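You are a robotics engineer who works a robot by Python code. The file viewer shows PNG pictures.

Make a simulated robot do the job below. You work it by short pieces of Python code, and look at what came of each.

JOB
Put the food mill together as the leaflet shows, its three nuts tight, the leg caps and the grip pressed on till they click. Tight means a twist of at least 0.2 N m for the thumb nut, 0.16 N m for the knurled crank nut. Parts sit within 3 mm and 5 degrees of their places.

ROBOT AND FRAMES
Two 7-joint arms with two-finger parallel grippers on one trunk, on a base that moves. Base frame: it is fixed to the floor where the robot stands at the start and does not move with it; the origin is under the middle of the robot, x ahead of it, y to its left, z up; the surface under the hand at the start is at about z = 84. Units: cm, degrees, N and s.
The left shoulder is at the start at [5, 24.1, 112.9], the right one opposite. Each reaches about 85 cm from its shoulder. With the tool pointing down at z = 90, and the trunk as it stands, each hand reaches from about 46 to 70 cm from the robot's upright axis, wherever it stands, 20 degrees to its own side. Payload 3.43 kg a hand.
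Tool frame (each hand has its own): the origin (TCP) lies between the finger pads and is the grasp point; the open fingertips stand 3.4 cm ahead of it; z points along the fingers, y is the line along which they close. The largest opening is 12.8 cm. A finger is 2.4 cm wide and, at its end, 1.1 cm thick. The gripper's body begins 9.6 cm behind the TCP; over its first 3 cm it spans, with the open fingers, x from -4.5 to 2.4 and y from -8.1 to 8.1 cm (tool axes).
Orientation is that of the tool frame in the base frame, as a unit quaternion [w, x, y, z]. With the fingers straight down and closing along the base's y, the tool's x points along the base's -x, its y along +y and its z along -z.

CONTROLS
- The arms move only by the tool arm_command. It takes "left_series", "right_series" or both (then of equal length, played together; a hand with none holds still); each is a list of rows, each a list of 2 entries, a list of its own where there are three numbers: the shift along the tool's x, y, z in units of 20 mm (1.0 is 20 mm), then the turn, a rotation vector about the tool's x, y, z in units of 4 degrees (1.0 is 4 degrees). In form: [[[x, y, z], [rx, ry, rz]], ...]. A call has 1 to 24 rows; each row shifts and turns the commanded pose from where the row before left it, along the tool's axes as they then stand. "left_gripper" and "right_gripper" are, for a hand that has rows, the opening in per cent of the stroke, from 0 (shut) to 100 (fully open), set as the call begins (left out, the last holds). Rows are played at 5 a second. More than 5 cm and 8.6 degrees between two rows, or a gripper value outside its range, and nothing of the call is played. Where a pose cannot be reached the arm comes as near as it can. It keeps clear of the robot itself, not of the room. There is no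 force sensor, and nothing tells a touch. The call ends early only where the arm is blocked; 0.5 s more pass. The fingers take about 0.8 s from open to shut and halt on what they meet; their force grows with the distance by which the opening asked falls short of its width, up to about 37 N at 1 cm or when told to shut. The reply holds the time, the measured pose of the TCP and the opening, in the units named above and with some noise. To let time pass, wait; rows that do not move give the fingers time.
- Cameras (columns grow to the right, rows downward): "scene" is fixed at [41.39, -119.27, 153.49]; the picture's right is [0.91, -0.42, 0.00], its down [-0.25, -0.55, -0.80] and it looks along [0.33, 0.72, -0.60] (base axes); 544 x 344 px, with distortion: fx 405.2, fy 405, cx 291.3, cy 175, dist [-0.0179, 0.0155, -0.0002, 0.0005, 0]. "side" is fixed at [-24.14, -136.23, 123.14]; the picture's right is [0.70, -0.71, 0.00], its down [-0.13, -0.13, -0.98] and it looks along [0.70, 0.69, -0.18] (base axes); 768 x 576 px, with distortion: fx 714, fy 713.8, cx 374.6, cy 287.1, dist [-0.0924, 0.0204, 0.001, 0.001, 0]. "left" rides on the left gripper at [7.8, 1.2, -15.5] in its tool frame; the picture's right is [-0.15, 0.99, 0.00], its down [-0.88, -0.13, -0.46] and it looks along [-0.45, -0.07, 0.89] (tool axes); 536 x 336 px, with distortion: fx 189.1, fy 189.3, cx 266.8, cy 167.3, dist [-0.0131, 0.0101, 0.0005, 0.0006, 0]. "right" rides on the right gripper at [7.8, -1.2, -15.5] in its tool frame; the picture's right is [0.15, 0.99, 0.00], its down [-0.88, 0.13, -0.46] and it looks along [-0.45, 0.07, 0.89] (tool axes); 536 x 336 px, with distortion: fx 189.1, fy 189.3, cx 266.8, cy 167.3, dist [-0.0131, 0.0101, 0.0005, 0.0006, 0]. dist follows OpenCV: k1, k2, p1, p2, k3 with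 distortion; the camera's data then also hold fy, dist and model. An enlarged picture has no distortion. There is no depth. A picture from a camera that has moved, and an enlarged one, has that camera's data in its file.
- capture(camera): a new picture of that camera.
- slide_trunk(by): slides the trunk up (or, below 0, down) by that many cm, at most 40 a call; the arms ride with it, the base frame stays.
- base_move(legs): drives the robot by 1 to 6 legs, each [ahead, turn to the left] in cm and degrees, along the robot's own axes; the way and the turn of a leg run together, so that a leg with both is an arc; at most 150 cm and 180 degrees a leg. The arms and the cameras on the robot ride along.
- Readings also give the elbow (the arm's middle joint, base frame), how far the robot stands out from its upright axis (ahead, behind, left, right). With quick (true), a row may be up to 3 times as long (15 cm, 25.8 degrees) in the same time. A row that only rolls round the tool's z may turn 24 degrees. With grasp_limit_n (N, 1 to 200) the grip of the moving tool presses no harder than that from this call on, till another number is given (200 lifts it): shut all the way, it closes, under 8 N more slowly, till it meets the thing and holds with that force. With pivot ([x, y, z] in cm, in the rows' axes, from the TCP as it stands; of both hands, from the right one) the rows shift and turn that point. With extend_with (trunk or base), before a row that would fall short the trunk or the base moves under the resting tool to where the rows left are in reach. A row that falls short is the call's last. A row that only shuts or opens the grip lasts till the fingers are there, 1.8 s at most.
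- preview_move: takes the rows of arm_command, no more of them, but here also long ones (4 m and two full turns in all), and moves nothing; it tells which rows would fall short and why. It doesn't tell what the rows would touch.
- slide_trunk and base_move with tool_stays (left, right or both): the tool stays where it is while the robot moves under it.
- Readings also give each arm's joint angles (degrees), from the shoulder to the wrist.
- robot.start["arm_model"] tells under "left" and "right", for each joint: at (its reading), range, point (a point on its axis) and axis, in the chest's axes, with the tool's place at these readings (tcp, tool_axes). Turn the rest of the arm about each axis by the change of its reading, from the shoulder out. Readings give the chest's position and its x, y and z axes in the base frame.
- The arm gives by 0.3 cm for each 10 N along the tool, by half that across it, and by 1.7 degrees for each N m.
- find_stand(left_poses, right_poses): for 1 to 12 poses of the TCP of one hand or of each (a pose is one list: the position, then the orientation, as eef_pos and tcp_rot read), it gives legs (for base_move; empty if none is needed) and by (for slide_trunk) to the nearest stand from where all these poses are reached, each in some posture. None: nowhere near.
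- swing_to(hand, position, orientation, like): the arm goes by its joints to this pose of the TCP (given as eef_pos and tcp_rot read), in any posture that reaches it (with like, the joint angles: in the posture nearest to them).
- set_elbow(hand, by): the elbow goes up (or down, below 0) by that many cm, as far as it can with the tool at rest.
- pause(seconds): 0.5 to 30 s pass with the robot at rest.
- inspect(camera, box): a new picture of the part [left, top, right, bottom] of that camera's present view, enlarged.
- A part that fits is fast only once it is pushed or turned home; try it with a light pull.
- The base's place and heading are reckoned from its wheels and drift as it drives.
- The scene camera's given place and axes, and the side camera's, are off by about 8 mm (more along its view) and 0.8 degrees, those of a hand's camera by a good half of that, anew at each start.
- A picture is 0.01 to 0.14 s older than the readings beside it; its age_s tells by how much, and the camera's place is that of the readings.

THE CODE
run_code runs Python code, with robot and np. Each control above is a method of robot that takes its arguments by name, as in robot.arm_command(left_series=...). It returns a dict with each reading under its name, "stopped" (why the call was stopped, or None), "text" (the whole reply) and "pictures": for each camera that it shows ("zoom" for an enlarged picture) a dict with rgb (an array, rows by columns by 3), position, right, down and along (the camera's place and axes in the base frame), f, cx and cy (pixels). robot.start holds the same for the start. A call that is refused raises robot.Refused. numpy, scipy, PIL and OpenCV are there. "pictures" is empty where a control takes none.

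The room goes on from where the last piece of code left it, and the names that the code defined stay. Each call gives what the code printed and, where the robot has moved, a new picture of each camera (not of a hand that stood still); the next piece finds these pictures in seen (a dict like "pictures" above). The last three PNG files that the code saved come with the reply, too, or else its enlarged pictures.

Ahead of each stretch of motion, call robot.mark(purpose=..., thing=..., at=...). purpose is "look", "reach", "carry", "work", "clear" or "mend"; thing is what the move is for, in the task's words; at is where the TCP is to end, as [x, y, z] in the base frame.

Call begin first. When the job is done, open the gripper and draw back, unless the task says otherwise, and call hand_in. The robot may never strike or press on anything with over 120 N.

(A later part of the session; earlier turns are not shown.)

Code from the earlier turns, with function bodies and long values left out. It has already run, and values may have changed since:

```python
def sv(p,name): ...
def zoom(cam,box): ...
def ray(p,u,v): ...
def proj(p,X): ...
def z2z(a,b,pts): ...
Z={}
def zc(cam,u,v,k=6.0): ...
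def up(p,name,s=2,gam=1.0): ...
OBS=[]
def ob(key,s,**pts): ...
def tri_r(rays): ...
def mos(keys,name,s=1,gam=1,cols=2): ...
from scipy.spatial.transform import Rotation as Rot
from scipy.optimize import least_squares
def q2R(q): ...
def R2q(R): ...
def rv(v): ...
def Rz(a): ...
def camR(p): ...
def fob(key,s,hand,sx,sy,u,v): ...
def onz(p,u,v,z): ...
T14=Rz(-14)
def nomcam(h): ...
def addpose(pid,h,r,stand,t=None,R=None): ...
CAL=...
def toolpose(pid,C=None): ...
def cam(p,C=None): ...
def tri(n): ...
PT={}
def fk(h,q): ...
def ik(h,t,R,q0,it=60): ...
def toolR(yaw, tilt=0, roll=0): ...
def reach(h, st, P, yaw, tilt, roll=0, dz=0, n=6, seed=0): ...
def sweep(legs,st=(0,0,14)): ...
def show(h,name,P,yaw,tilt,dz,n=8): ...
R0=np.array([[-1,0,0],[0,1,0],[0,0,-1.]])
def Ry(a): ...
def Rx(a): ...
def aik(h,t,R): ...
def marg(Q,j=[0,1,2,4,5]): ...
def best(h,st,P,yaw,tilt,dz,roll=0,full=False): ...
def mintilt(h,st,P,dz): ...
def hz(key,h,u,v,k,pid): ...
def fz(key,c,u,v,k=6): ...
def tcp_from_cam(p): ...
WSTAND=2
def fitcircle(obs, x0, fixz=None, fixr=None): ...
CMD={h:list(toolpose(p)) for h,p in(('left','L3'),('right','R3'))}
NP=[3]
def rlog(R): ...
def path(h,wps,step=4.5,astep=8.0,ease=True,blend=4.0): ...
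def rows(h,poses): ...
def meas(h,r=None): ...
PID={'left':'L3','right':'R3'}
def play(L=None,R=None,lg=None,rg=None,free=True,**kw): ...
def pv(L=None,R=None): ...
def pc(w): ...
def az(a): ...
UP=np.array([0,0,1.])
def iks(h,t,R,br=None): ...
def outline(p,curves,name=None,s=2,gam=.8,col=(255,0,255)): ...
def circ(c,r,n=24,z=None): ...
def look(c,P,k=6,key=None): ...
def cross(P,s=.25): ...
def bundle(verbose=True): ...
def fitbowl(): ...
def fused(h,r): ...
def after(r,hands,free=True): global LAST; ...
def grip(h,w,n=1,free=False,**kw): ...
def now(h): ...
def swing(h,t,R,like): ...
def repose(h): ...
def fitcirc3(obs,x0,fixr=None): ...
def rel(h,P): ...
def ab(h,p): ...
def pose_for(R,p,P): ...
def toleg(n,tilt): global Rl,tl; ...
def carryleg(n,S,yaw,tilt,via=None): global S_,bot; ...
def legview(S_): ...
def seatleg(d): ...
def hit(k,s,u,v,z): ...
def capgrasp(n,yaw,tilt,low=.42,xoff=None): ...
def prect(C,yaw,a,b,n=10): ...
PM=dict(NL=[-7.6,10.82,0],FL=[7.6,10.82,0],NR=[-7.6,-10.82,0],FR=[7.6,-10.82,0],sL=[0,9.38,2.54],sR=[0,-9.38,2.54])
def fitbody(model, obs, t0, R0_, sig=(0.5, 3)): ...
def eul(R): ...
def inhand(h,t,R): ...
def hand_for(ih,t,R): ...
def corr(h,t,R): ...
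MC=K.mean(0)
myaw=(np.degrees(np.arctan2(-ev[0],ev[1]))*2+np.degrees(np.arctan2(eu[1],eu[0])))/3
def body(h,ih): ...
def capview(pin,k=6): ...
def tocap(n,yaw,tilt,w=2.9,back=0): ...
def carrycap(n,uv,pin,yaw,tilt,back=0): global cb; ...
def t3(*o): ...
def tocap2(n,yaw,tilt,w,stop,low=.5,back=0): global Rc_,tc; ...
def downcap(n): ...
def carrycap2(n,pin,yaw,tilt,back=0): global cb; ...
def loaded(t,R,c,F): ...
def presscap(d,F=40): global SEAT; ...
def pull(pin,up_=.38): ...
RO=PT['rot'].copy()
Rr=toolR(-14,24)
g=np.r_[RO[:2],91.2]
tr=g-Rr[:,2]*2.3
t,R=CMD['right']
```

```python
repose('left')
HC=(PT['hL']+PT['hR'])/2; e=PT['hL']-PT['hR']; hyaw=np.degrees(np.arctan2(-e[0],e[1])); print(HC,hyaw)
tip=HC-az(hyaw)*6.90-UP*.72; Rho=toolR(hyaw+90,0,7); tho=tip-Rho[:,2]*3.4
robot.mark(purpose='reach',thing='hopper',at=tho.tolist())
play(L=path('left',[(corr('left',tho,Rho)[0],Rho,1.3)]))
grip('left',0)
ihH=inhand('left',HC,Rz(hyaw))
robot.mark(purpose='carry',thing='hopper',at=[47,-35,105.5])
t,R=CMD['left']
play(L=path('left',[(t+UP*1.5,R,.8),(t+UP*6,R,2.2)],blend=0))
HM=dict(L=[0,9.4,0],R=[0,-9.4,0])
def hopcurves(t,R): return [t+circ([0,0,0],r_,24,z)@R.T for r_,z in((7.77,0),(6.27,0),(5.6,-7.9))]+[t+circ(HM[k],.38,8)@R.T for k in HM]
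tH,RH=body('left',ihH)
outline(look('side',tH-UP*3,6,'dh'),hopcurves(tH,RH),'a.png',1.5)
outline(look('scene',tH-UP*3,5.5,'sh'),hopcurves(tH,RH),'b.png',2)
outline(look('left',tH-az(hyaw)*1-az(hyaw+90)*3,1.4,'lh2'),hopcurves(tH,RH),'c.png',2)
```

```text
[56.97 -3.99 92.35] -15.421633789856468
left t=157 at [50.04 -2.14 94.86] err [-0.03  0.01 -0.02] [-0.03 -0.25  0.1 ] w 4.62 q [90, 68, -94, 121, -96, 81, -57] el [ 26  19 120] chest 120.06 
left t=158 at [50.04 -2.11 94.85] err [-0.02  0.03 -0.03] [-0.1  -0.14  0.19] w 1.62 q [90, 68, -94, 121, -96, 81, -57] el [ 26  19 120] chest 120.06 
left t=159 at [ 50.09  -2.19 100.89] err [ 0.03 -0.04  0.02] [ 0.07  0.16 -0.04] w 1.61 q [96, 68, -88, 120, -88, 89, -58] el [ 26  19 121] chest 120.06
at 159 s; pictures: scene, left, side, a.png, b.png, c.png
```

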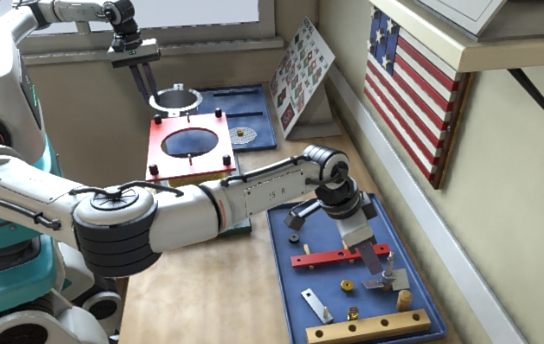

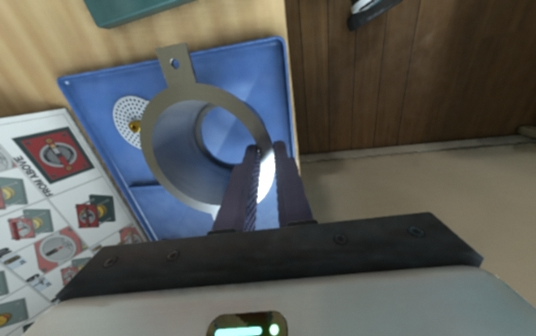

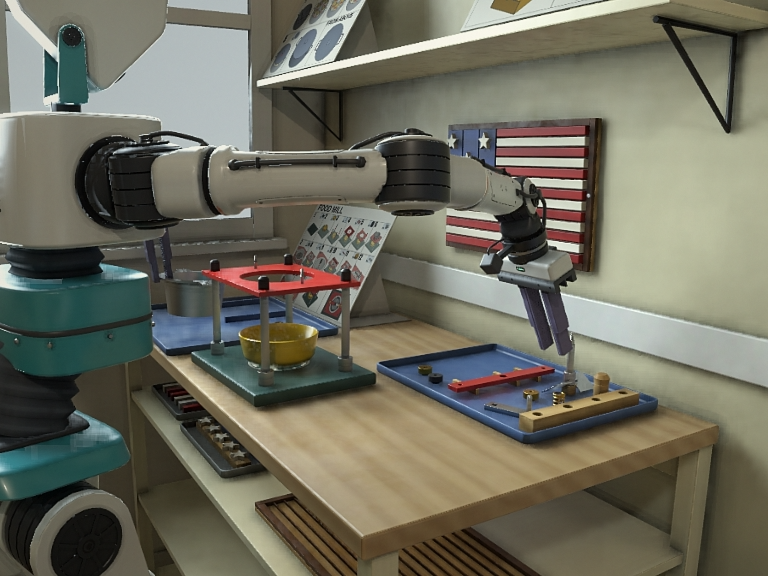

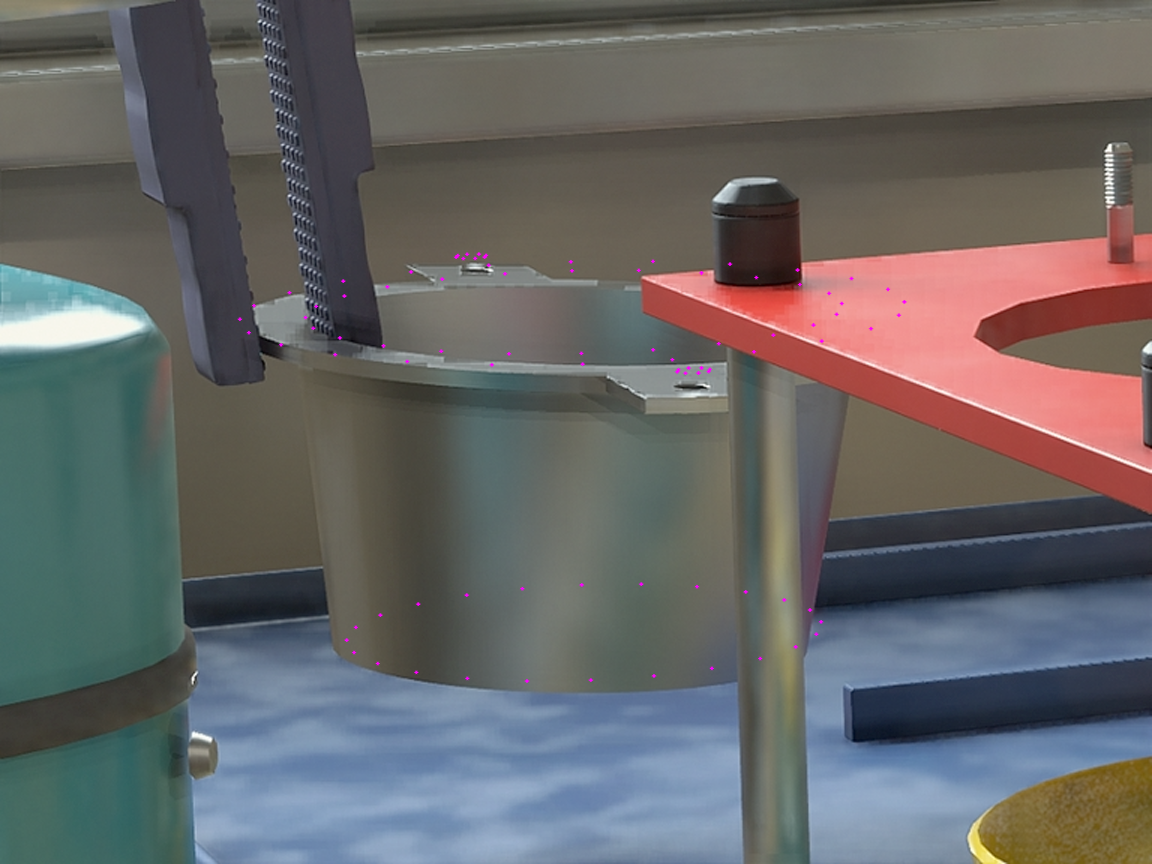

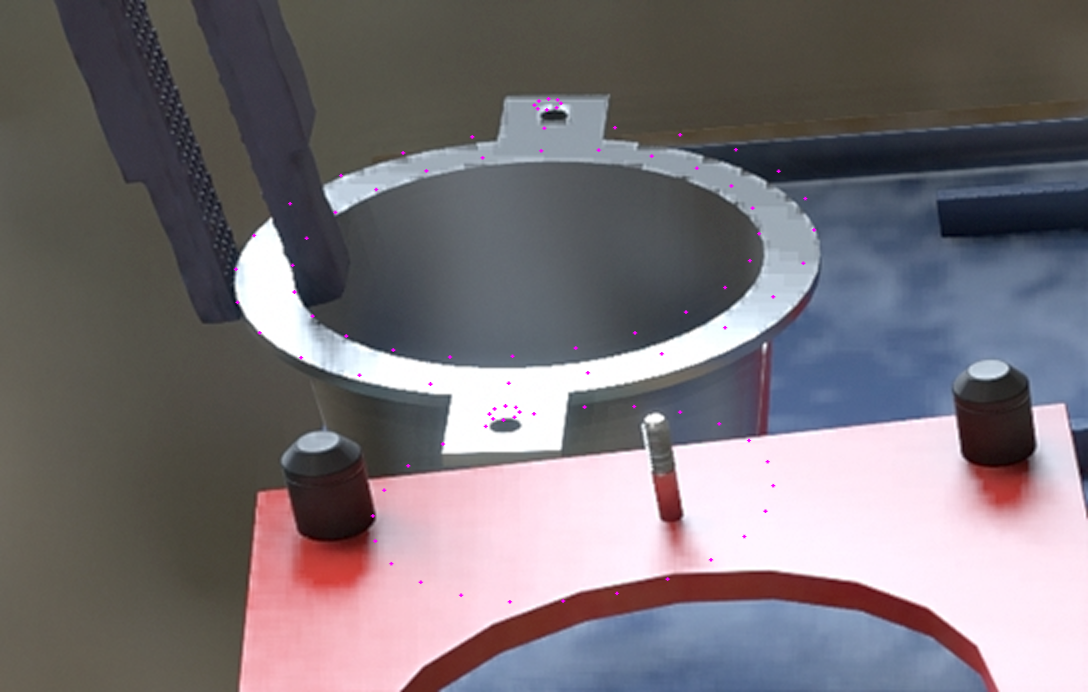

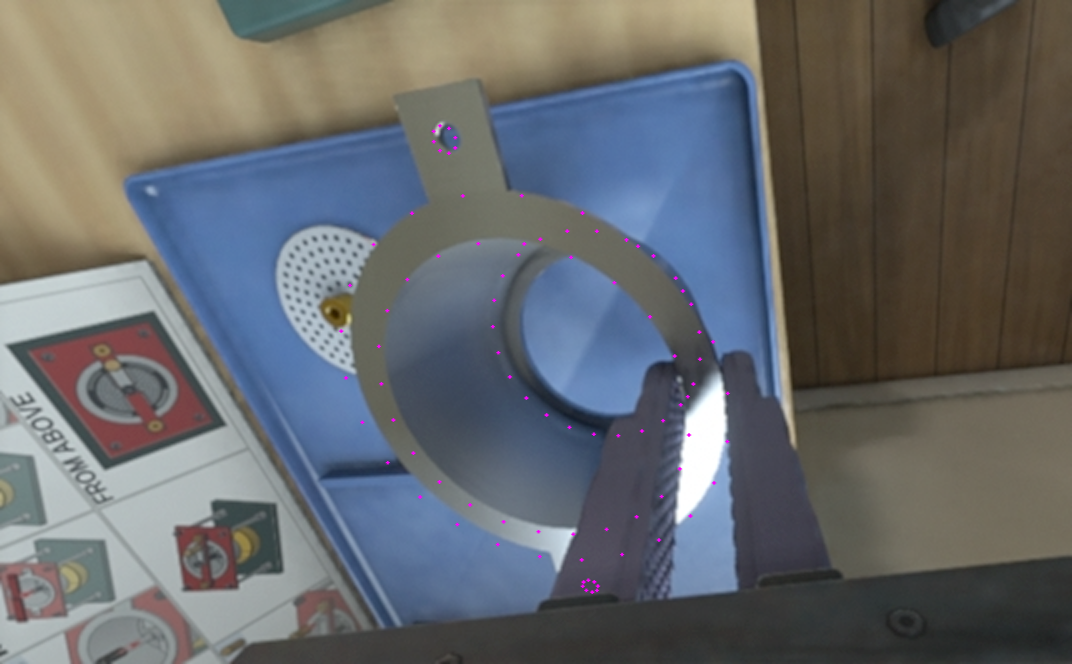

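```python
def fitbody2(model,obs,circs,t0,R0_,sig=(.5,4)):
    cs=[(cam(k),np.array([model[n] for n in d],float),(np.array(list(d.values()),float)+.5)/s-.5) for k,s,d in obs]
    cc=[(cam(k),circ([0,0,0],r_,360,z),(np.array(pts,float)+.5)/s-.5) for k,s,r_,z,pts in circs]
    def f(x):
        R=rv(x[3:])@R0_; t=t0+x[:3]; o=[((proj(c,M@R.T+t)-uv)/.8).ravel() for c,M,uv in cs]
        for c,M,uv in cc:
            q=proj(c,M@R.T+t)
            for p in uv:
                i=np.linalg.norm(q-p,axis=1).argmin(); d=q[(i+1)%360]-q[i-1]; d/=np.linalg.norm(d); o.append([(d[0]*(p-q[i])[1]-d[1]*(p-q[i])[0])/1.0])
        return np.concatenate(o+[x[:3]/sig[0],x[3:]/np.radians(sig[1])])
    s=least_squares(f,np.zeros(6)); print('fit res',np.abs(s.fun[:-6]).max().round(1)); return t0+s.x[:3],rv(s.x[3:])@R0_
tH,RH=fitbody2(HM,[('dh',1.5,dict(L=(476,269),R=(691,386))),('sh',2,dict(L=(554,115),R=(505,425))),('lh2',2,dict(R=(447,135)))],
  [('sh',2,6.27,0,[(762,250),(560,162),(500,367),(700,322),(400,180),(700,185)]),('lh2',2,6.27,0,[(386,350),(500,238),(450,478),(620,283)])],tH,RH)
print(tH,eul(RH)); ihH=inhand('left',tH,RH)
# the mill's top as it stands now
ob('dh',1.5,mL=(1118,145)); ob('sh',2,mL=(654,419)); print('stud L',t3(('dh',1.5,1118,145),('sh',2,654,419)),np.r_[MC[:2],102.3]+Rz(myaw)@PM['sL'])
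OBS[:]=[o for o in OBS if o[0]!='mL']
th,Rh=corr('left',*hand_for(ihH,np.r_[MC[:2],105.85],Rz(myaw)))
t,R=CMD['left']
play(L=path('left',[(np.r_[t[:2]+[0,-1],th[2]+8.7],R,3.5),(th+UP*8.9,Rh,3.5),(th+UP*3,Rh,2),(th,Rh,1)],blend=2.0))
tH,RH=body('left',ihH); print(tH,eul(RH))
ST={k:np.r_[MC[:2],102.33]+Rz(myaw)@PM['s'+k] for k in'LR'}
cs=hopcurves(tH,RH)[3:]+[cross(ST[k],.05) for k in ST]
outline(look('side',tH-UP*1,5,'dh'),cs,'a.png',1.5)
outline(look('scene',tH-UP*1,5,'sh'),cs,'b.png',2)
outline(look('left',ST['R'],6,'lh2'),cs,'c.png',1.5)
```

```text
fit res 2.4
[57.   -4.17 98.05] [-16.13   2.97   0.1 ]
stud L (array([ 56.03, -27.4 , 104.86]), np.float64(0.01253973297851785)) [ 56.09 -27.34 104.84]
left t=164 at [ 46.89 -34.97 108.22] err [-0.01 -0.06 -0.09] [ 0.13 -0.09  0.4 ] w 0.01 q [112, 10, -89, 108, -77, 87, -7] el [ 43  -4 132] chest 119.86 
[ 54.07 -36.48 105.78] [-11.95  -0.17   0.13]
at 164 s; pictures: scene, left, side, a.png, b.png, c.png
```

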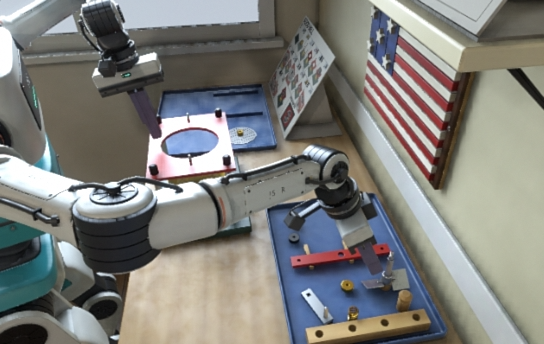

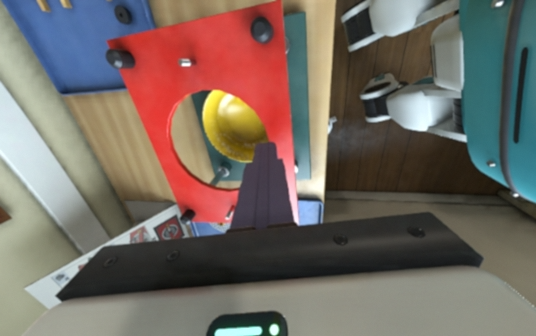

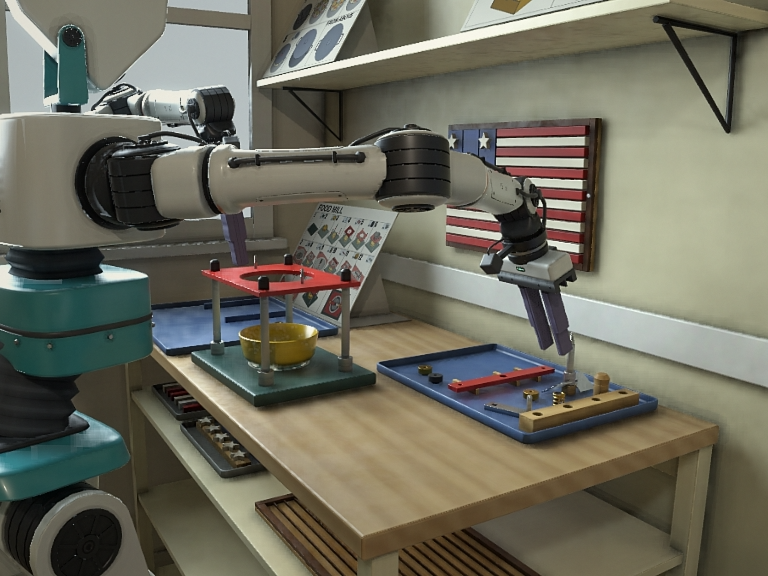

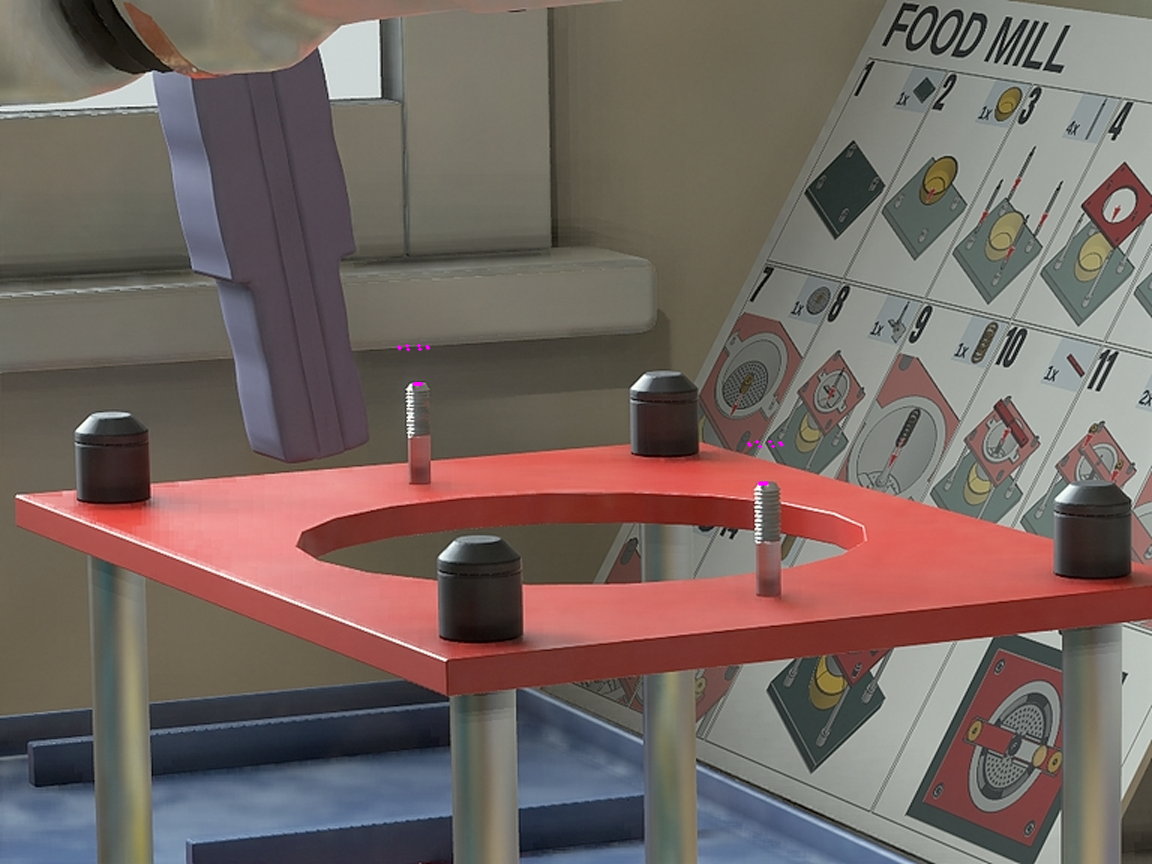

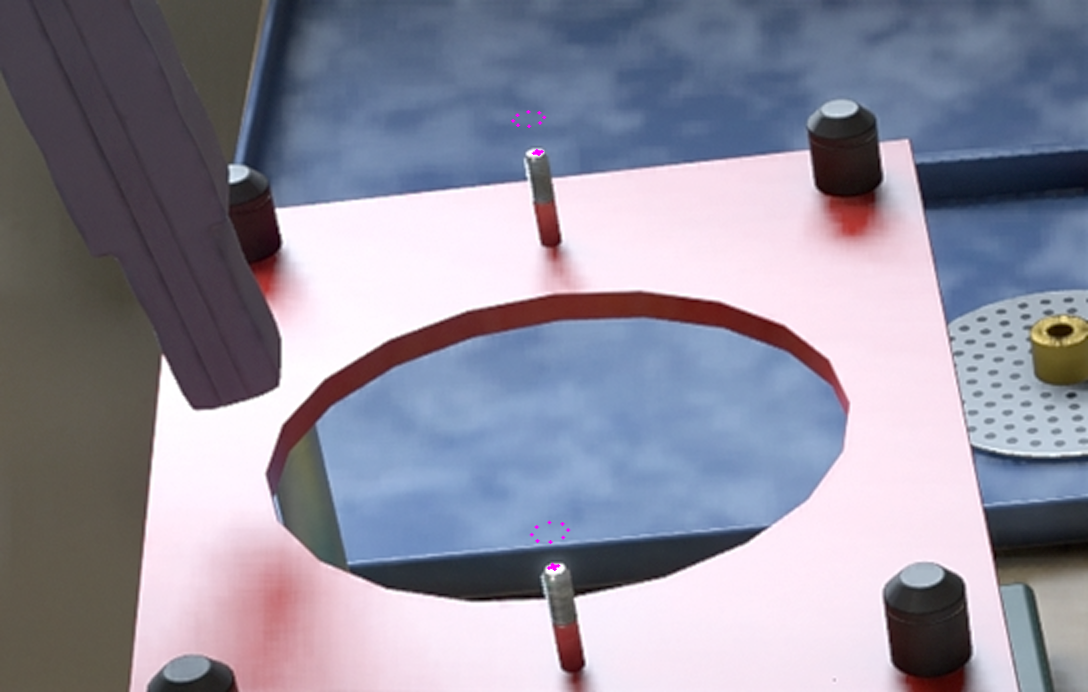

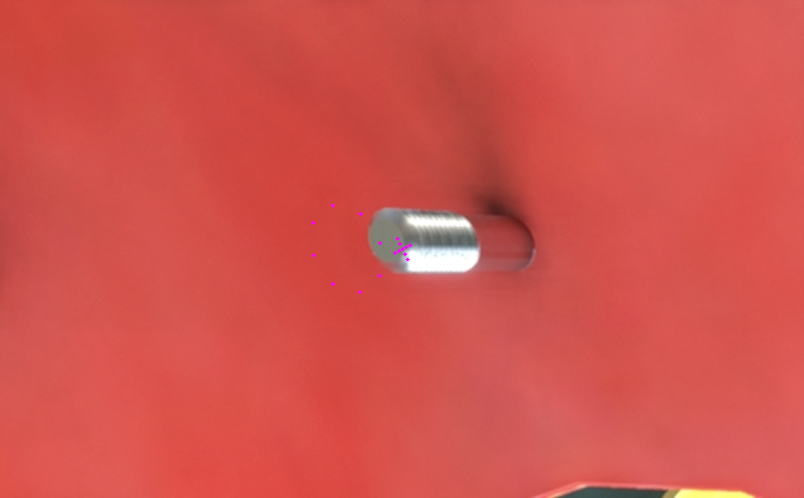

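```python
p=hz('lfl','left',335,122,6,PID['left']); up(p,'a.png',2,.5)
print([hit('lfl',1,*( (np.array([331,122])-[Z['left0']['cx'],Z['left0']['cy']])/Z['left0']['f']*p['f']+[p['cx'],p['cy']]),z) for z in(0,8,15)])
p=dict(robot.capture(camera='scene')['pictures']['scene']); up({'rgb':p['rgb'][150:,:272]},'b.png',3.5,.5)
p=dict(robot.capture(camera='side')['pictures']['side']); up({'rgb':p['rgb'][300:,:400]},'c.png',2.6,.5)
```

```text
[array([34.87, -5.42,  0.  ]), array([35.31, -7.79,  8.  ]), array([35.69, -9.86, 15.  ])]
at 164 s; pictures: a.png, b.png, c.png
```

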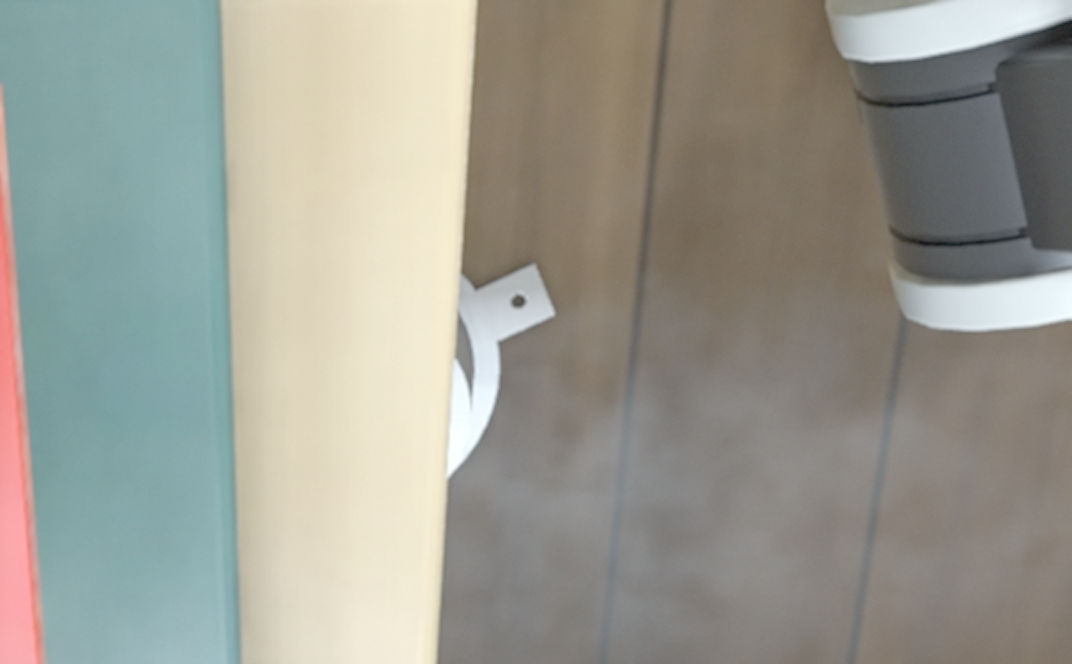

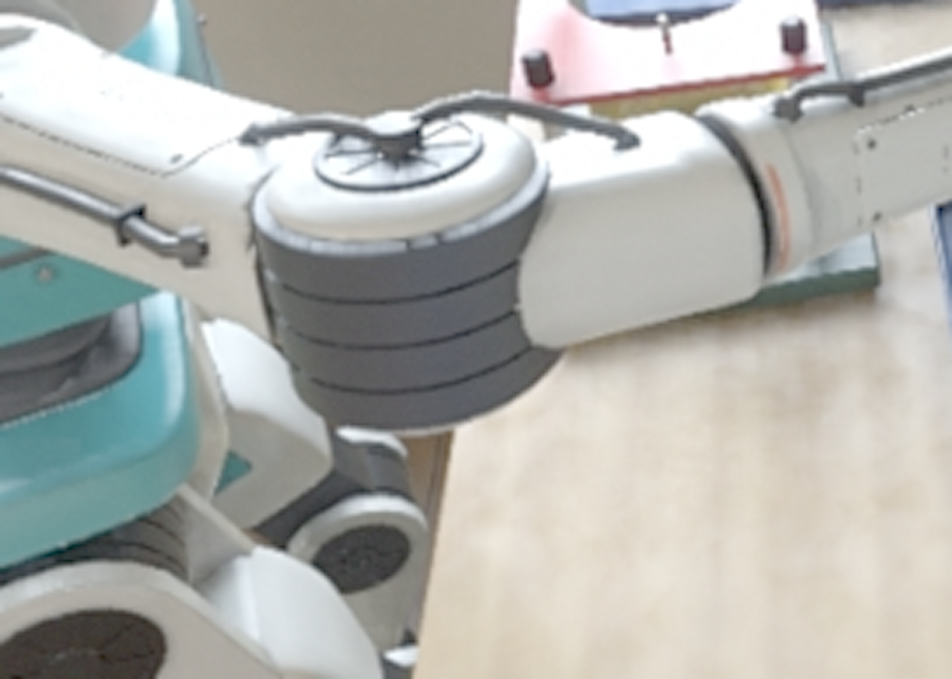

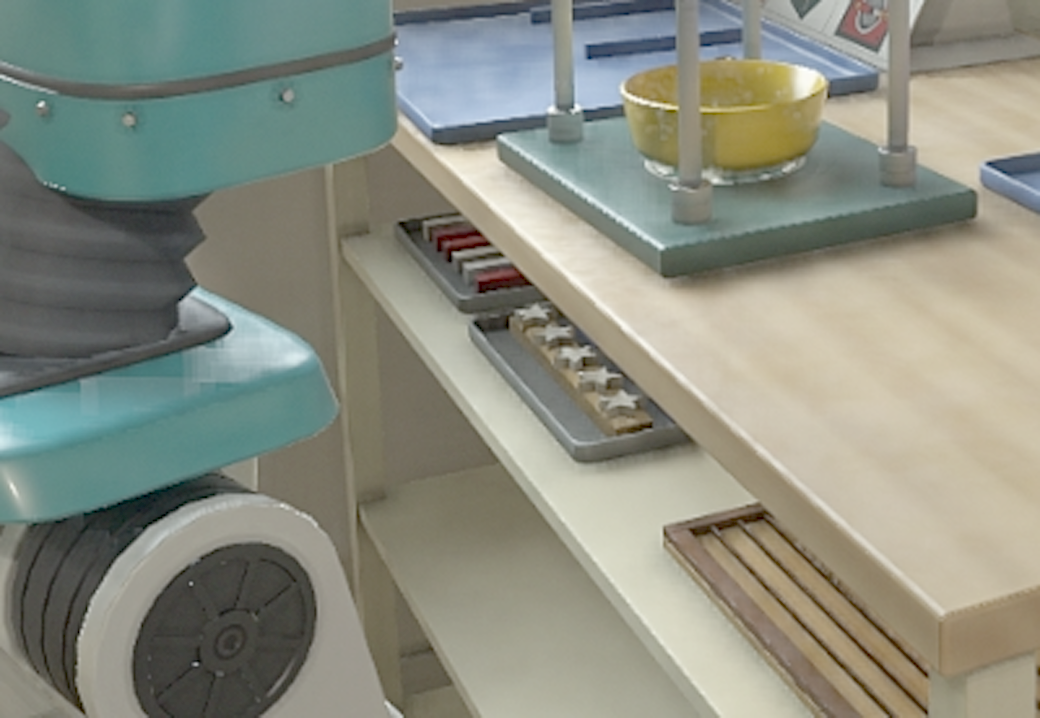

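```python
eh=hit('lfl',2,518,301,.4); print('ear hole',eh,eh@T14,'ear width',np.linalg.norm(hit('lfl',2,534,264,.4)-hit('lfl',2,555,316,.4)),np.linalg.norm(hit('lfl',2,534,264,8)-hit('lfl',2,555,316,8)))
for z in(.4,7.9):
    c,e=fitcircle([('lfl',2,[(461,273),(498,343),(499,375),(487,425),(449,477)])],[42,-4,z,7.77],fixz=z,fixr=7.77); print(z,c,np.r_[c[:2],0]@T14,e,np.linalg.norm(c[:2]-hit('lfl',2,518,301,z)[:2]))
c,e=fitcircle([('lfl',2,[(455,357),(468,385),(470,415),(463,440)])],[42,-4,7.9,5.6],fixz=7.9,fixr=5.6); print('bottom ring if upside down',c,e)
print('plate ear width',np.linalg.norm(hit('s3',2,388,611,92.35)-hit('s3',2,514,600,92.35)))
st=np.r_[(np.array([11.85,-34.25,0])@T14)[:2],19]; print(st)
def sweep2(legs,st):
    u,v,th=st; mx=0; md=99
    for a,tn in legs:
        for i in range(50):
            th+=tn/100; u+=a/50*np.cos(np.radians(th)); v+=a/50*np.sin(np.radians(th)); th+=tn/100
            P=[np.array([u,v,0])+Rz(th)@[x,y,0] for x,y in [(14.5,17.5),(14.5,-17.5),(8,25),(8,-25),(-14,25),(-28,15),(-28,-15)]]
            mx=max(mx,max(p[0] for p in P)); md=min(md,min(np.linalg.norm((p-eh@T14)[:2]) for p in P))
    return np.array([u,v,th]),round(mx,1),round(md,1)
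for legs in([[-6,-40],[0,-35],[-17,11]],[[-7,-70],[-16,6]],[[-8,-80],[-14,16]],[[-7,-74],[-17,10]]): print(legs,sweep2(legs,st))
```

```text
ear hole [33.09 -6.78  0.4 ] [33.75  1.43  0.4 ] ear width 3.0422923815282368 2.85353770269266
0.4 [42.24 -5.08  0.4   7.77] [42.21  5.29  0.  ] 0.040299943705345086 9.306138368893208
7.9 [42.72 -7.45  7.9   7.77] [43.25  3.1   0.  ] 0.06150006016365875 9.224478469022376
bottom ring if upside down [42.33 -5.42  7.9   5.6 ] 0.04510628659390775
plate ear width 2.980598740012307
[ 19.78 -30.37  19.  ]
[[-6, -40], [0, -35], [-17, 11]] (array([  3.11, -17.17, -45.  ]), np.float64(39.1), np.float64(9.2))
[[-7, -70], [-16, 6]] (array([  2.76, -16.67, -45.  ]), np.float64(38.8), np.float64(9.7))
[[-8, -80], [-14, 16]] (array([  4.51, -16.58, -45.  ]), np.float64(38.7), np.float64(7.5))
[[-7, -74], [-17, 10]] (array([  2.67, -15.34, -45.  ]), np.float64(38.7), np.float64(8.7))
at 164 s; pictures: none, as the robot has not moved
```

```python
HF=np.array([42.3,-5.2,0])
legs=[[-7,-55],[-17,-9]]; print(sweep2(legs,st))
robot.mark(purpose='mend',thing='hopper',at=[42.3,-5.2,8])
tR,RR_=CMD['right']
play(L=path('left',[([44,-31,114],toolR(40,0))]),R=path('right',[(tR+[-6,2,7],RR_),([57,-72,111],toolR(-14,5))]),lg=100)
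r=robot.base_move(legs=legs); print(r['text']); LAST=r
```

```text
(array([  0.21, -18.34, -45.  ]), np.float64(38.8), np.float64(10.4))
left t=166 at [ 43.93 -30.96 113.9 ] err [-0.07  0.04 -0.1 ] [-0.37 -0.23 -0.09] w 12.77 q [112, 15, -79, 106, -65, 99, -50] el [ 42  -1 132] chest 120.16 
right t=166 at [ 57.11 -71.97 111.14] err [0.11 0.03 0.14] [-0.12  0.02 -0.1 ] w 3.07 q [120, 74, -98, 102, 99, -105, 48] el [ 30 -86 125] chest 120.16 
time: 170.2
left_eef_pos: [12.26, -44.7, 113.88]
left_tcp_rot: [-0.001, 0.207, 0.978, -0.004]
left_gripper_width: 12.77
left_joint angles: [112.0, 14.7, -79.1, 105.9, -64.9, 98.8, -49.8]
left_elbow: [38.18, -30.17, 131.65]
right_eef_pos: [-18.59, -74.57, 111.17]
right_tcp_rot: [0.034, 0.628, 0.777, -0.027]
right_gripper_width: 3.07
right_joint angles: [119.4, 73.9, -98.2, 102.5, 98.7, -104.6, 47.9]
right_elbow: [-42.78, -57.22, 125.18]
trunk travel left (down, up): [-37.2, 2.9]
robot x, y, heading: [-4.9, -17.14, -58.7]
stands out: [45.7, 28.0, 35.5, 59.5]
chest position: [-4.69, -17.5, 120.18]
chest axes: [[0.5181, -0.8553, 0.0006], [0.8553, 0.5181, 0.0], [-0.0003, 0.0005, 1.0]]
at 170 s; pictures: scene, right, left, side
```

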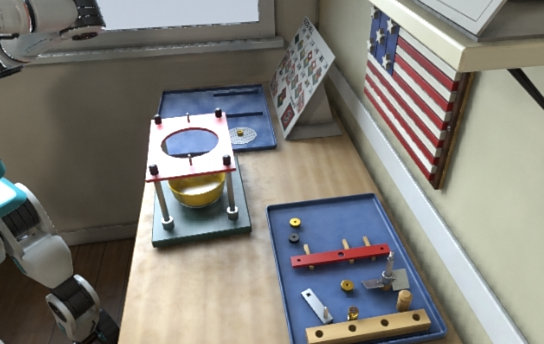

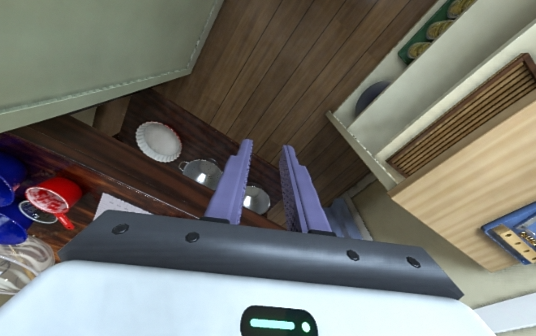

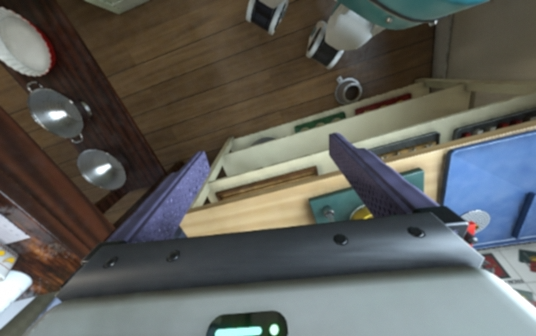

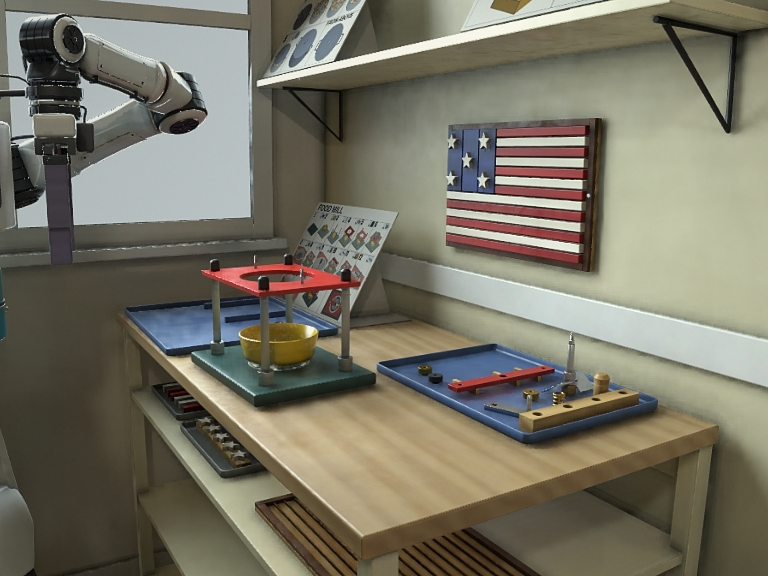

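```python
def newstand(s):
    global STAND
    STAND=s; CAL['st%d'%s]=np.zeros(3)
    for h in('left','right'):
        t,R,dd=fused(h,LAST); NP[0]+=1; PID[h]=h[0].upper()+str(NP[0]); addpose(PID[h],h,LAST,WSTAND,t=t,R=R); CMD[h]=[t,R]
newstand(3)
Z['rf']=dict(robot.capture(camera='right')['pictures']['right'],cam='right',pid=PID['right'])
Z['lf']=dict(robot.capture(camera='left')['pictures']['left'],cam='left',pid=PID['left'])
up(Z['rf'],'a.png',2,.6)
for uv in[(190,72),(224,0),(0,130),(100,100),(155,88),(300,180),(330,113)]: print(uv,[hit('rf',1,*uv,z).round() for z in(0,40,80)])
print('left cam',hit('lf',1,117,13,0),hit('lf',1,150,0,0),hit('lf',1,85,0,0),hit('lf',1,55,0,0),hit('lf',1,165,170,0))
p=hz('lf2','left',365,90,4,PID['left']); up(p,'b.png',2,.6)
```

```text
(190, 72) [array([-62., -95.,   0.]), array([-49., -86.,  40.]), array([-36., -76.,  80.])]
(224, 0) [array([-51., -55.,   0.]), array([-42., -59.,  40.]), array([-32., -62.,  80.])]
(0, 130) [array([-181., -182.,    0.]), array([-130., -145.,   40.]), array([ -80., -108.,   80.])]
(100, 100) [array([-115., -133.,    0.]), array([ -85., -111.,   40.]), array([-55., -90.,  80.])]
(155, 88) [array([ -81., -112.,    0.]), array([-62., -97.,  40.]), array([-43., -83.,  80.])]
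(300, 180) [array([  35., -142.,    0.]), array([  17., -118.,   40.]), array([ -1., -94.,  80.])]
(330, 113) [array([ 29., -85.,   0.]), array([ 13., -79.,  40.]), array([ -3., -73.,  80.])]
left cam [-62.34 -96.03   0.  ] [-56.48 -76.51   0.  ] [ -74.56 -105.79    0.  ] [ -82.53 -119.16    0.  ] [  20.75 -146.02    0.  ]
at 170 s; pictures: a.png, b.png
```

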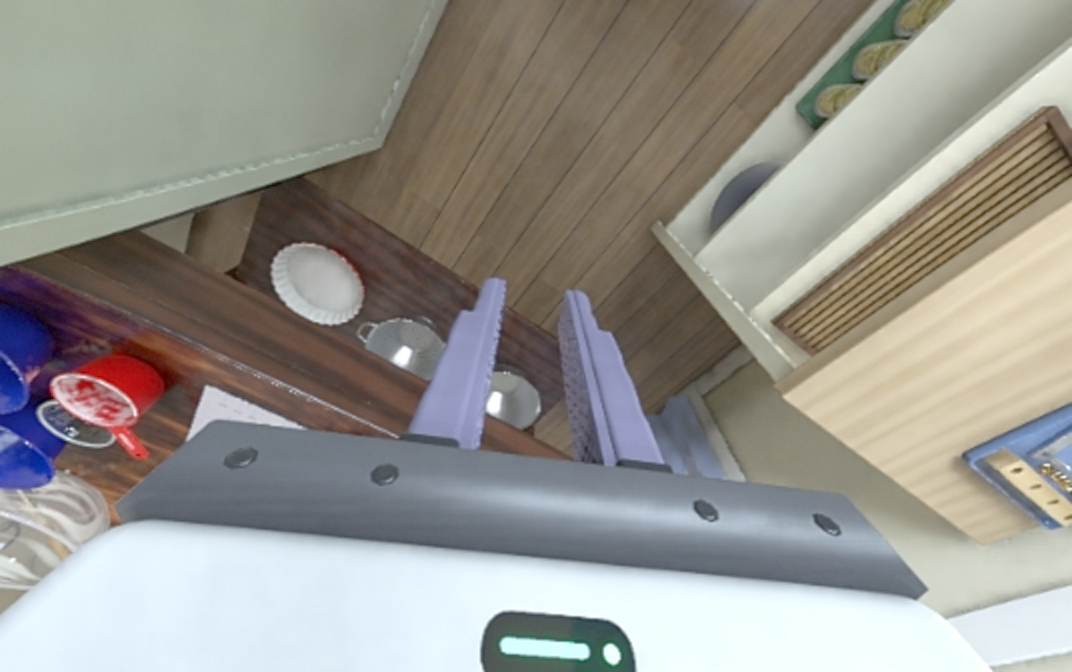

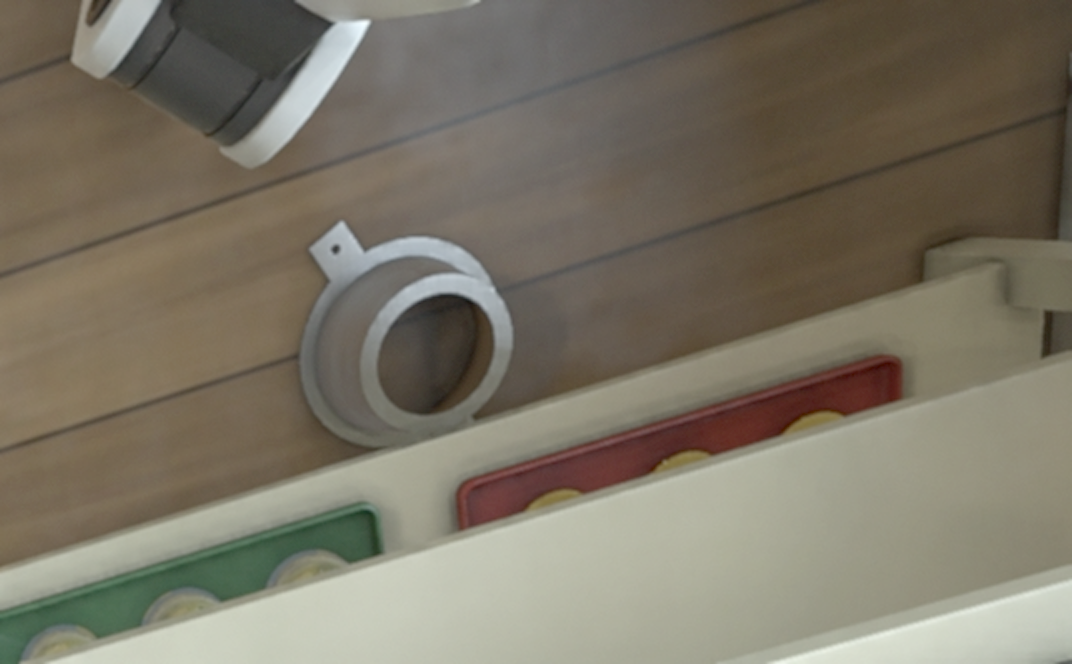

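```python
c1,e=fitcircle([('lf2',2,[(300,360),(410,236),(340,436),(470,259),(313,315)])],[42,-4,.4,7.77],fixz=.4,fixr=7.77); print(c1,e)
c2,e=fitcircle([('lf2',2,[(360,365),(513,340),(450,274),(400,290),(385,420)])],[42,-4,7.9,5.6],fixz=7.9); print(c2,e)
print('ear',hit('lf2',2,335,248,.4))
print('shelf edge',[(hit('lf2',2,500,414,z)@T14) for z in(10,13,16,20)],'leg foot',hit('lf2',2,924,250,0)@T14,hit('lf2',2,940,242,0)@T14)
HF=np.r_[(c1[:2]+c2[:2])/2,0]
def chestT(): 
    A=np.array(LAST['chest axes']).T; U,_,Vt=np.linalg.svd(A); return np.array(LAST['chest position']),U@Vt
def aikw(h,t,R,dz=0):
    c,A=chestT(); c=c+[0,0,dz]; Q,el=aik(h,A.T@(np.array(t)-c),A.T@R); return Q,el@A.T+c
Rf=toolR(-14,20); tgr=HF+UP*4.6-Rf[:,2]*3.0
Q,el=aikw('left',tgr,Rf,-37); ok=(marg(Q)>12)&(Q[:,1]<80); print('grasp',tgr); print(np.c_[Q[ok],el[ok]@T14].round()[::2])
tup=tgr-Rf[:,2]*12+UP*37+az(-14)*-1
Q,el=aikw('left',tup,Rf); ok=(marg(Q)>12)&(Q[:,1]<80); print('up',tup); print(np.c_[Q[ok],el[ok]@T14].round()[::2])
```

```text
[42.39 -5.05  0.4   7.77] 0.19109618403389575
[42.34 -4.99  7.9   5.63] 0.08765331339661858
ear [33.01 -6.63  0.4 ]
shelf edge [array([47.64,  8.73, 10.  ]), array([46.84,  7.55, 13.  ]), array([46.03,  6.38, 16.  ]), array([44.95,  4.82, 20.  ])] leg foot [48.25 45.15  0.  ] [48.03 46.31  0.  ]
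grasp [41.37 -4.77  7.42]
[[ -25.   13.   11.   55.   11.  -17.   32.   18.    9.   55.]
 [ -26.   18.    2.   55.    4.  -16.   48.   19.   10.   56.]
 [ -26.   22.   -7.   55.   -3.  -16.   66.   21.   11.   56.]
 [ -25.   27.  -16.   55.  -10.  -16.   82.   23.   12.   57.]
 [ -23.   31.  -26.   55.  -16.  -18.   98.   25.   12.   58.]
 [ -20.   35.  -36.   55.  -21.  -19.  112.   27.   13.   58.]
 [ -16.   38.  -48.   55.  -24.  -21.  125.   29.   12.   59.]
 [ -12.   41.  -59.   55.  -26.  -23.  136.   31.   12.   59.]
 [  -6.   43.  -72.   55.  -26.  -25.  146.   33.   11.   59.]
 [   0.   44.  -85.   55.  -26.  -27.  156.   34.    9.   59.]
 [   6.   43.  -98.   55.  -25.  -29.  165.   36.    8.   59.]
 [  12.   42. -111.   55.  -24.  -31.  173.   37.    6.   59.]
 [  18.   40. -124.   55.  -22.  -33. -178.   38.    4.   59.]
 [  21.   -3.  131.   55.   11.  -38.  -97.   27.  -12.   54.]
 [  17.   -6.  122.   55.   14.  -37.  -89.   25.  -11.   53.]
 [  13.   -8.  113.   55.   17.  -36.  -82.   23.  -11.   53.]
 [   9.   -9.  103.   55.   19.  -35.  -74.   21.  -10.   53.]
 [   4.  -10.   94.   55.   22.  -33.  -66.   19.   -8.   52.]
 [  -1.  -10.   84.   55.   24.  -31.  -58.   18.   -7.   52.]
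 [  -5.   -9.   74.   55.   25.  -29.  -50.   17.   -5.   52.]
 [  -9.   -7.   65.   55.   26.  -27.  -41.   16.   -3.   52.]
 [ -13.   -5.   55.   55.   26.  -25.  -31.   15.   -1.   53.]
 [ -17.   -2.   46.   55.   26.  -23.  -21.   15.    1.   53.]
 [ -20.    1.   37.   55.   24.  -21.  -10.   15.    3.   53.]
 [ -22.    5.   28.   55.   22.  -19.    3.   16.    5.   54.]
 [ -24.    9.   20.   55.   17.  -18.   17.   16.    7.   55.]]
up [36.42 -3.54 55.7 ]
[[ -48.    6.   17.   95.    7.  -33.   34.    8.   13.   98.]
 [ -50.   13.   11.   95.    2.  -33.   48.   10.   16.   99.]
 [ -51.   20.    4.   95.   -3.  -33.   62.   13.   18.  100.]
 [ -51.   28.   -3.   95.   -8.  -33.   76.   16.   20.  101.]
 [ -50.   35.  -10.   95.  -12.  -35.   89.   19.   21.  102.]
 [ -48.   42.  -19.   95.  -16.  -36.  101.   23.   21.  103.]
 [ -44.   48.  -28.   95.  -18.  -39.  113.   27.   21.  104.]
 [ -37.   54.  -40.   95.  -20.  -41.  124.   30.   20.  104.]
 [ -27.   59.  -56.   95.  -21.  -44.  135.   34.   19.  104.]
 [ -14.   62.  -74.   95.  -22.  -46.  145.   37.   17.  104.]
 [   2.   63.  -95.   95.  -21.  -49.  154.   39.   14.  104.]
 [  17.   61. -115.   95.  -20.  -52.  163.   42.   11.  104.]
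 [  29.   57. -132.   95.  -19.  -54.  172.   43.    8.  104.]
 [ -42.   -7.   31.   95.   15.  -36.    8.    4.    7.   96.]
 [ -46.   -1.   24.   95.   12.  -34.   21.    6.   10.   97.]]
at 170 s; pictures: none, as the robot has not moved
```

```python
def handpts(t,R,extra=()):
    P=[[x,y,z] for x in(-4.5,2.4) for y in(-8.1,8.1) for z in(-9.6,-14)]+[[x,y,3.4] for x in(-1.2,1.2) for y in(-7.5,7.5)]+[[10.5,0,-16]]+list(extra)
    return np.array(P)@R.T+t
def trace(h,qa,qb,dz=0,n=9,extra=()):
    c,A=chestT(); c=c+[0,0,dz]
    for s in np.linspace(0,1,n):
        t,R,pts,_=fk(h,np.array(qa)+(np.array(qb)-qa)*s); hp=(handpts(t,R,extra)@A.T+c)@T14
        print('tcp(robot)',t.round(),'tcp(table)',((A@t+c)@T14).round(),'hand max u %.0f minz %.0f'%(hp[:,0].max(),hp[:,2].min()),'elbow',((A@pts[3]+c)@T14).round(),'wrist',((A@pts[5]+c)@T14).round())
q0=np.array(LAST['left_joint angles'])
ok=(marg(Q)>12)&(Q[:,1]<80); qb=Q[ok][np.argmin(np.abs(Q[ok]-[-50,24,0,95,-5,-33,68]).sum(1))]; print(qb)
trace('left',q0,qb)
```

```text
[-51.12  23.92   0.55  95.    -5.19 -32.83  68.83]
tcp(robot) [32.  0. -6.] tcp(table) [ 23. -41. 114.] hand max u 29 minz 111 elbow [ 44. -20. 132.] wrist [ 23. -40. 138.]
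tcp(robot) [27. -7. -7.] tcp(table) [ 14. -43. 114.] hand max u 26 minz 110 elbow [ 46. -21. 122.] wrist [ 28. -42. 132.]
tcp(robot) [ 27. -12.  -2.] tcp(table) [ 11. -46. 118.] hand max u 27 minz 113 elbow [ 46. -20. 111.] wrist [ 33. -43. 125.]
tcp(robot) [ 35. -12.   1.] tcp(table) [ 16. -51. 121.] hand max u 35 minz 109 elbow [ 43. -16. 102.] wrist [ 37. -42. 115.]
tcp(robot) [47. -6. -5.] tcp(table) [ 28. -55. 116.] hand max u 44 minz 102 elbow [ 38. -10.  95.] wrist [ 40. -38. 105.]
tcp(robot) [ 54.   4. -19.] tcp(table) [ 41. -54. 101.] hand max u 49 minz 87 elbow [32. -2. 92.] wrist [ 40. -31.  94.]
tcp(robot) [ 51.  17. -40.] tcp(table) [ 47. -42.  81.] hand max u 56 minz 73 elbow [25.  5. 91.] wrist [ 38. -21.  84.]
tcp(robot) [ 35.  30. -57.] tcp(table) [ 46. -21.  63.] hand max u 52 minz 58 elbow [19. 13. 94.] wrist [34. -8. 79.]
tcp(robot) [  9.  42. -64.] tcp(table) [36.  5. 56.] hand max u 39 minz 52 elbow [ 14.  19. 101.] wrist [28.  5. 78.]
at 170 s; pictures: none, as the robot has not moved
```

```python
def ffk(h,Q):
    s=1 if h=='left' else -1; Q=np.atleast_2d(Q)
    U=Rot.from_euler('YXZ',np.c_[-Q[:,0],s*Q[:,1],s*Q[:,2]],degrees=True); S=np.array([5,24.11*s,0])
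    el=S+U.apply([2,0,-31.]); F=U*Rot.from_euler('Y',-Q[:,3:4],degrees=True); w=el+F.apply([-2,0,-30.])
    R=(F*Rot.from_euler('ZYZ',np.c_[s*Q[:,4],-Q[:,5],s*Q[:,6]],degrees=True)).as_matrix()@R0
    return w+23.6*R[:,:,2],R,el,w
HP=handpts(np.zeros(3),np.eye(3),[[11*np.cos(a),11*np.sin(a),8.5] for a in np.arange(8)*np.pi/4])
def segclear(h,qa,qb,n=14):
    c,A=chestT(); Q=np.array(qa)+np.outer(np.linspace(0,1,n),np.array(qb)-qa); t,R,el,w=ffk(h,Q)
    hp=(t[:,None,:]+np.einsum('nij,pj->npi',R,HP)).reshape(-1,3); arm=np.vstack([el,w,(el+w)/2])
    def tab(P,r):
        W=(P@A.T+c)@T14; return np.maximum(45-W[:,0],W[:,2]-106).min()-r
    def bod(P,r):
        z=P[:,2]+c[2]; dx=np.maximum(np.maximum(P[:,0]-15,-28-P[:,0]),0); dy=np.maximum(np.abs(P[:,1])-np.where(z>105,27,19),0); return np.hypot(dx,dy).min()-r
    d=t[-1]-t[0]; s=np.clip((t-t[0])@d/(d@d),0,1); dev=np.linalg.norm(t-t[0]-np.outer(s,d),axis=1).max()
    sink=min(t[0,2],t[-1,2])-t[:,2].min()
    return min(tab(hp,0),tab(arm,6.5)),min(bod(hp,0),bod(arm,6)),dev,sink
rng=np.random.default_rng(1)
def cost(q):
    if marg(q[None],list(range(7)))[0]<6 or q[1]>82: return 1e3
    a=segclear('left',q0,q);b=segclear('left',q,qb)
    return 10*max(0,5-b[0])+10*max(0,4-a[0])+10*max(0,5-min(a[1],b[1]))+3*max(0,max(a[2],b[2])-17)+3*max(0,max(a[3],b[3])-3)+.02*(np.abs(q-q0).max()+np.abs(q-qb).max())+.004*(np.abs(q-q0).sum()+np.abs(q-qb).sum())
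bst=None
for trial in range(6):
    q=q0+(qb-q0)*rng.uniform(.2,.8,7)+rng.normal(0,10,7); cq=cost(q)
    for it in range(700):
        q2=q+rng.normal(0,1,7)*rng.choice([2,6,15]); c2_=cost(q2)
        if c2_<cq: q,cq=q2,c2_
    print(q.round(),round(cq,1),np.round(segclear('left',q0,q),1),np.round(segclear('left',q,qb),1))
    if bst is None or cq<bst[0]: bst=(cq,q)
qv=bst[1]; trace('left',q0,qv,n=5); trace('left',qv,qb,n=6)
```

```text
[ 29.  10. -62.  46. -24.  30.  44.] 234.7 [-4.2  4.  16.5  0. ] [-4.9  0.3  9.4  3.1]
[  91.   -4. -120.   73.  -37.   36.  -34.] 177.0 [4.2 3.6 4.4 0. ] [-5.  -2.  16.5  0.7]
[  89.  -10. -112.   53.  -34.   24.   71.] 176.4 [4.3 5.5 7.6 0. ] [-4.8 -2.  17.2  1.6]
[-11.  17. -33.  54.  11.  50.  -5.] 236.6 [-4.5  0.  15.2  0. ] [-4.4  0.   6.4  2.9]
[ 24.  15. -61.  68.  30.  23.  27.] 237.5 [-4.7  0.  16.7  0. ] [-4.4  0.1 11.1  1.6]
[  92.    0. -117.   87.   -8.  -33.  -39.] 168.6 [ 5.   0.  17.2  0. ] [-4.5 -1.4 16.6  0.9]
tcp(robot) [32.  0. -6.] tcp(table) [ 23. -41. 114.] hand max u 29 minz 111 elbow [ 44. -20. 132.] wrist [ 23. -40. 138.]
tcp(robot) [ 28. -12.  -9.] tcp(table) [ 11. -46. 111.] hand max u 23 minz 107 elbow [ 44. -22. 129.] wrist [ 24. -45. 131.]
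tcp(robot) [ 31. -22.  -9.] tcp(table) [  6. -56. 111.] hand max u 22 minz 107 elbow [ 43. -24. 126.] wrist [ 25. -48. 123.]
tcp(robot) [ 42. -27. -12.] tcp(table) [ 10. -67. 108.] hand max u 26 minz 104 elbow [ 42. -26. 123.] wrist [ 25. -49. 115.]
tcp(robot) [ 54. -22. -20.] tcp(table) [ 23. -72. 101.] hand max u 33 minz 96 elbow [ 41. -28. 120.] wrist [ 25. -49. 107.]
tcp(robot) [ 54. -22. -20.] tcp(table) [ 23. -72. 101.] hand max u 33 minz 96 elbow [ 41. -28. 120.] wrist [ 25. -49. 107.]
tcp(robot) [ 50. -23. -24.] tcp(table) [ 19. -70.  96.] hand max u 32 minz 88 elbow [ 40. -24. 106.] wrist [ 22. -47. 102.]
tcp(robot) [ 51. -16. -33.] tcp(table) [ 25. -65.  88.] hand max u 33 minz 81 elbow [ 35. -15.  95.] wrist [ 25. -43.  96.]
tcp(robot) [ 47.  -0. -48.] tcp(table) [ 33. -52.  72.] hand max u 41 minz 69 elbow [28. -3. 90.] wrist [ 28. -33.  86.]
tcp(robot) [ 32.  20. -62.] tcp(table) [ 37. -27.  58.] hand max u 43 minz 53 elbow [20.  9. 92.] wrist [ 29. -16.  78.]
tcp(robot) [  9.  42. -64.] tcp(table) [36.  5. 56.] hand max u 39 minz 52 elbow [ 14.  19. 101.] wrist [28.  5. 78.]
at 170 s; pictures: none, as the robot has not moved
```

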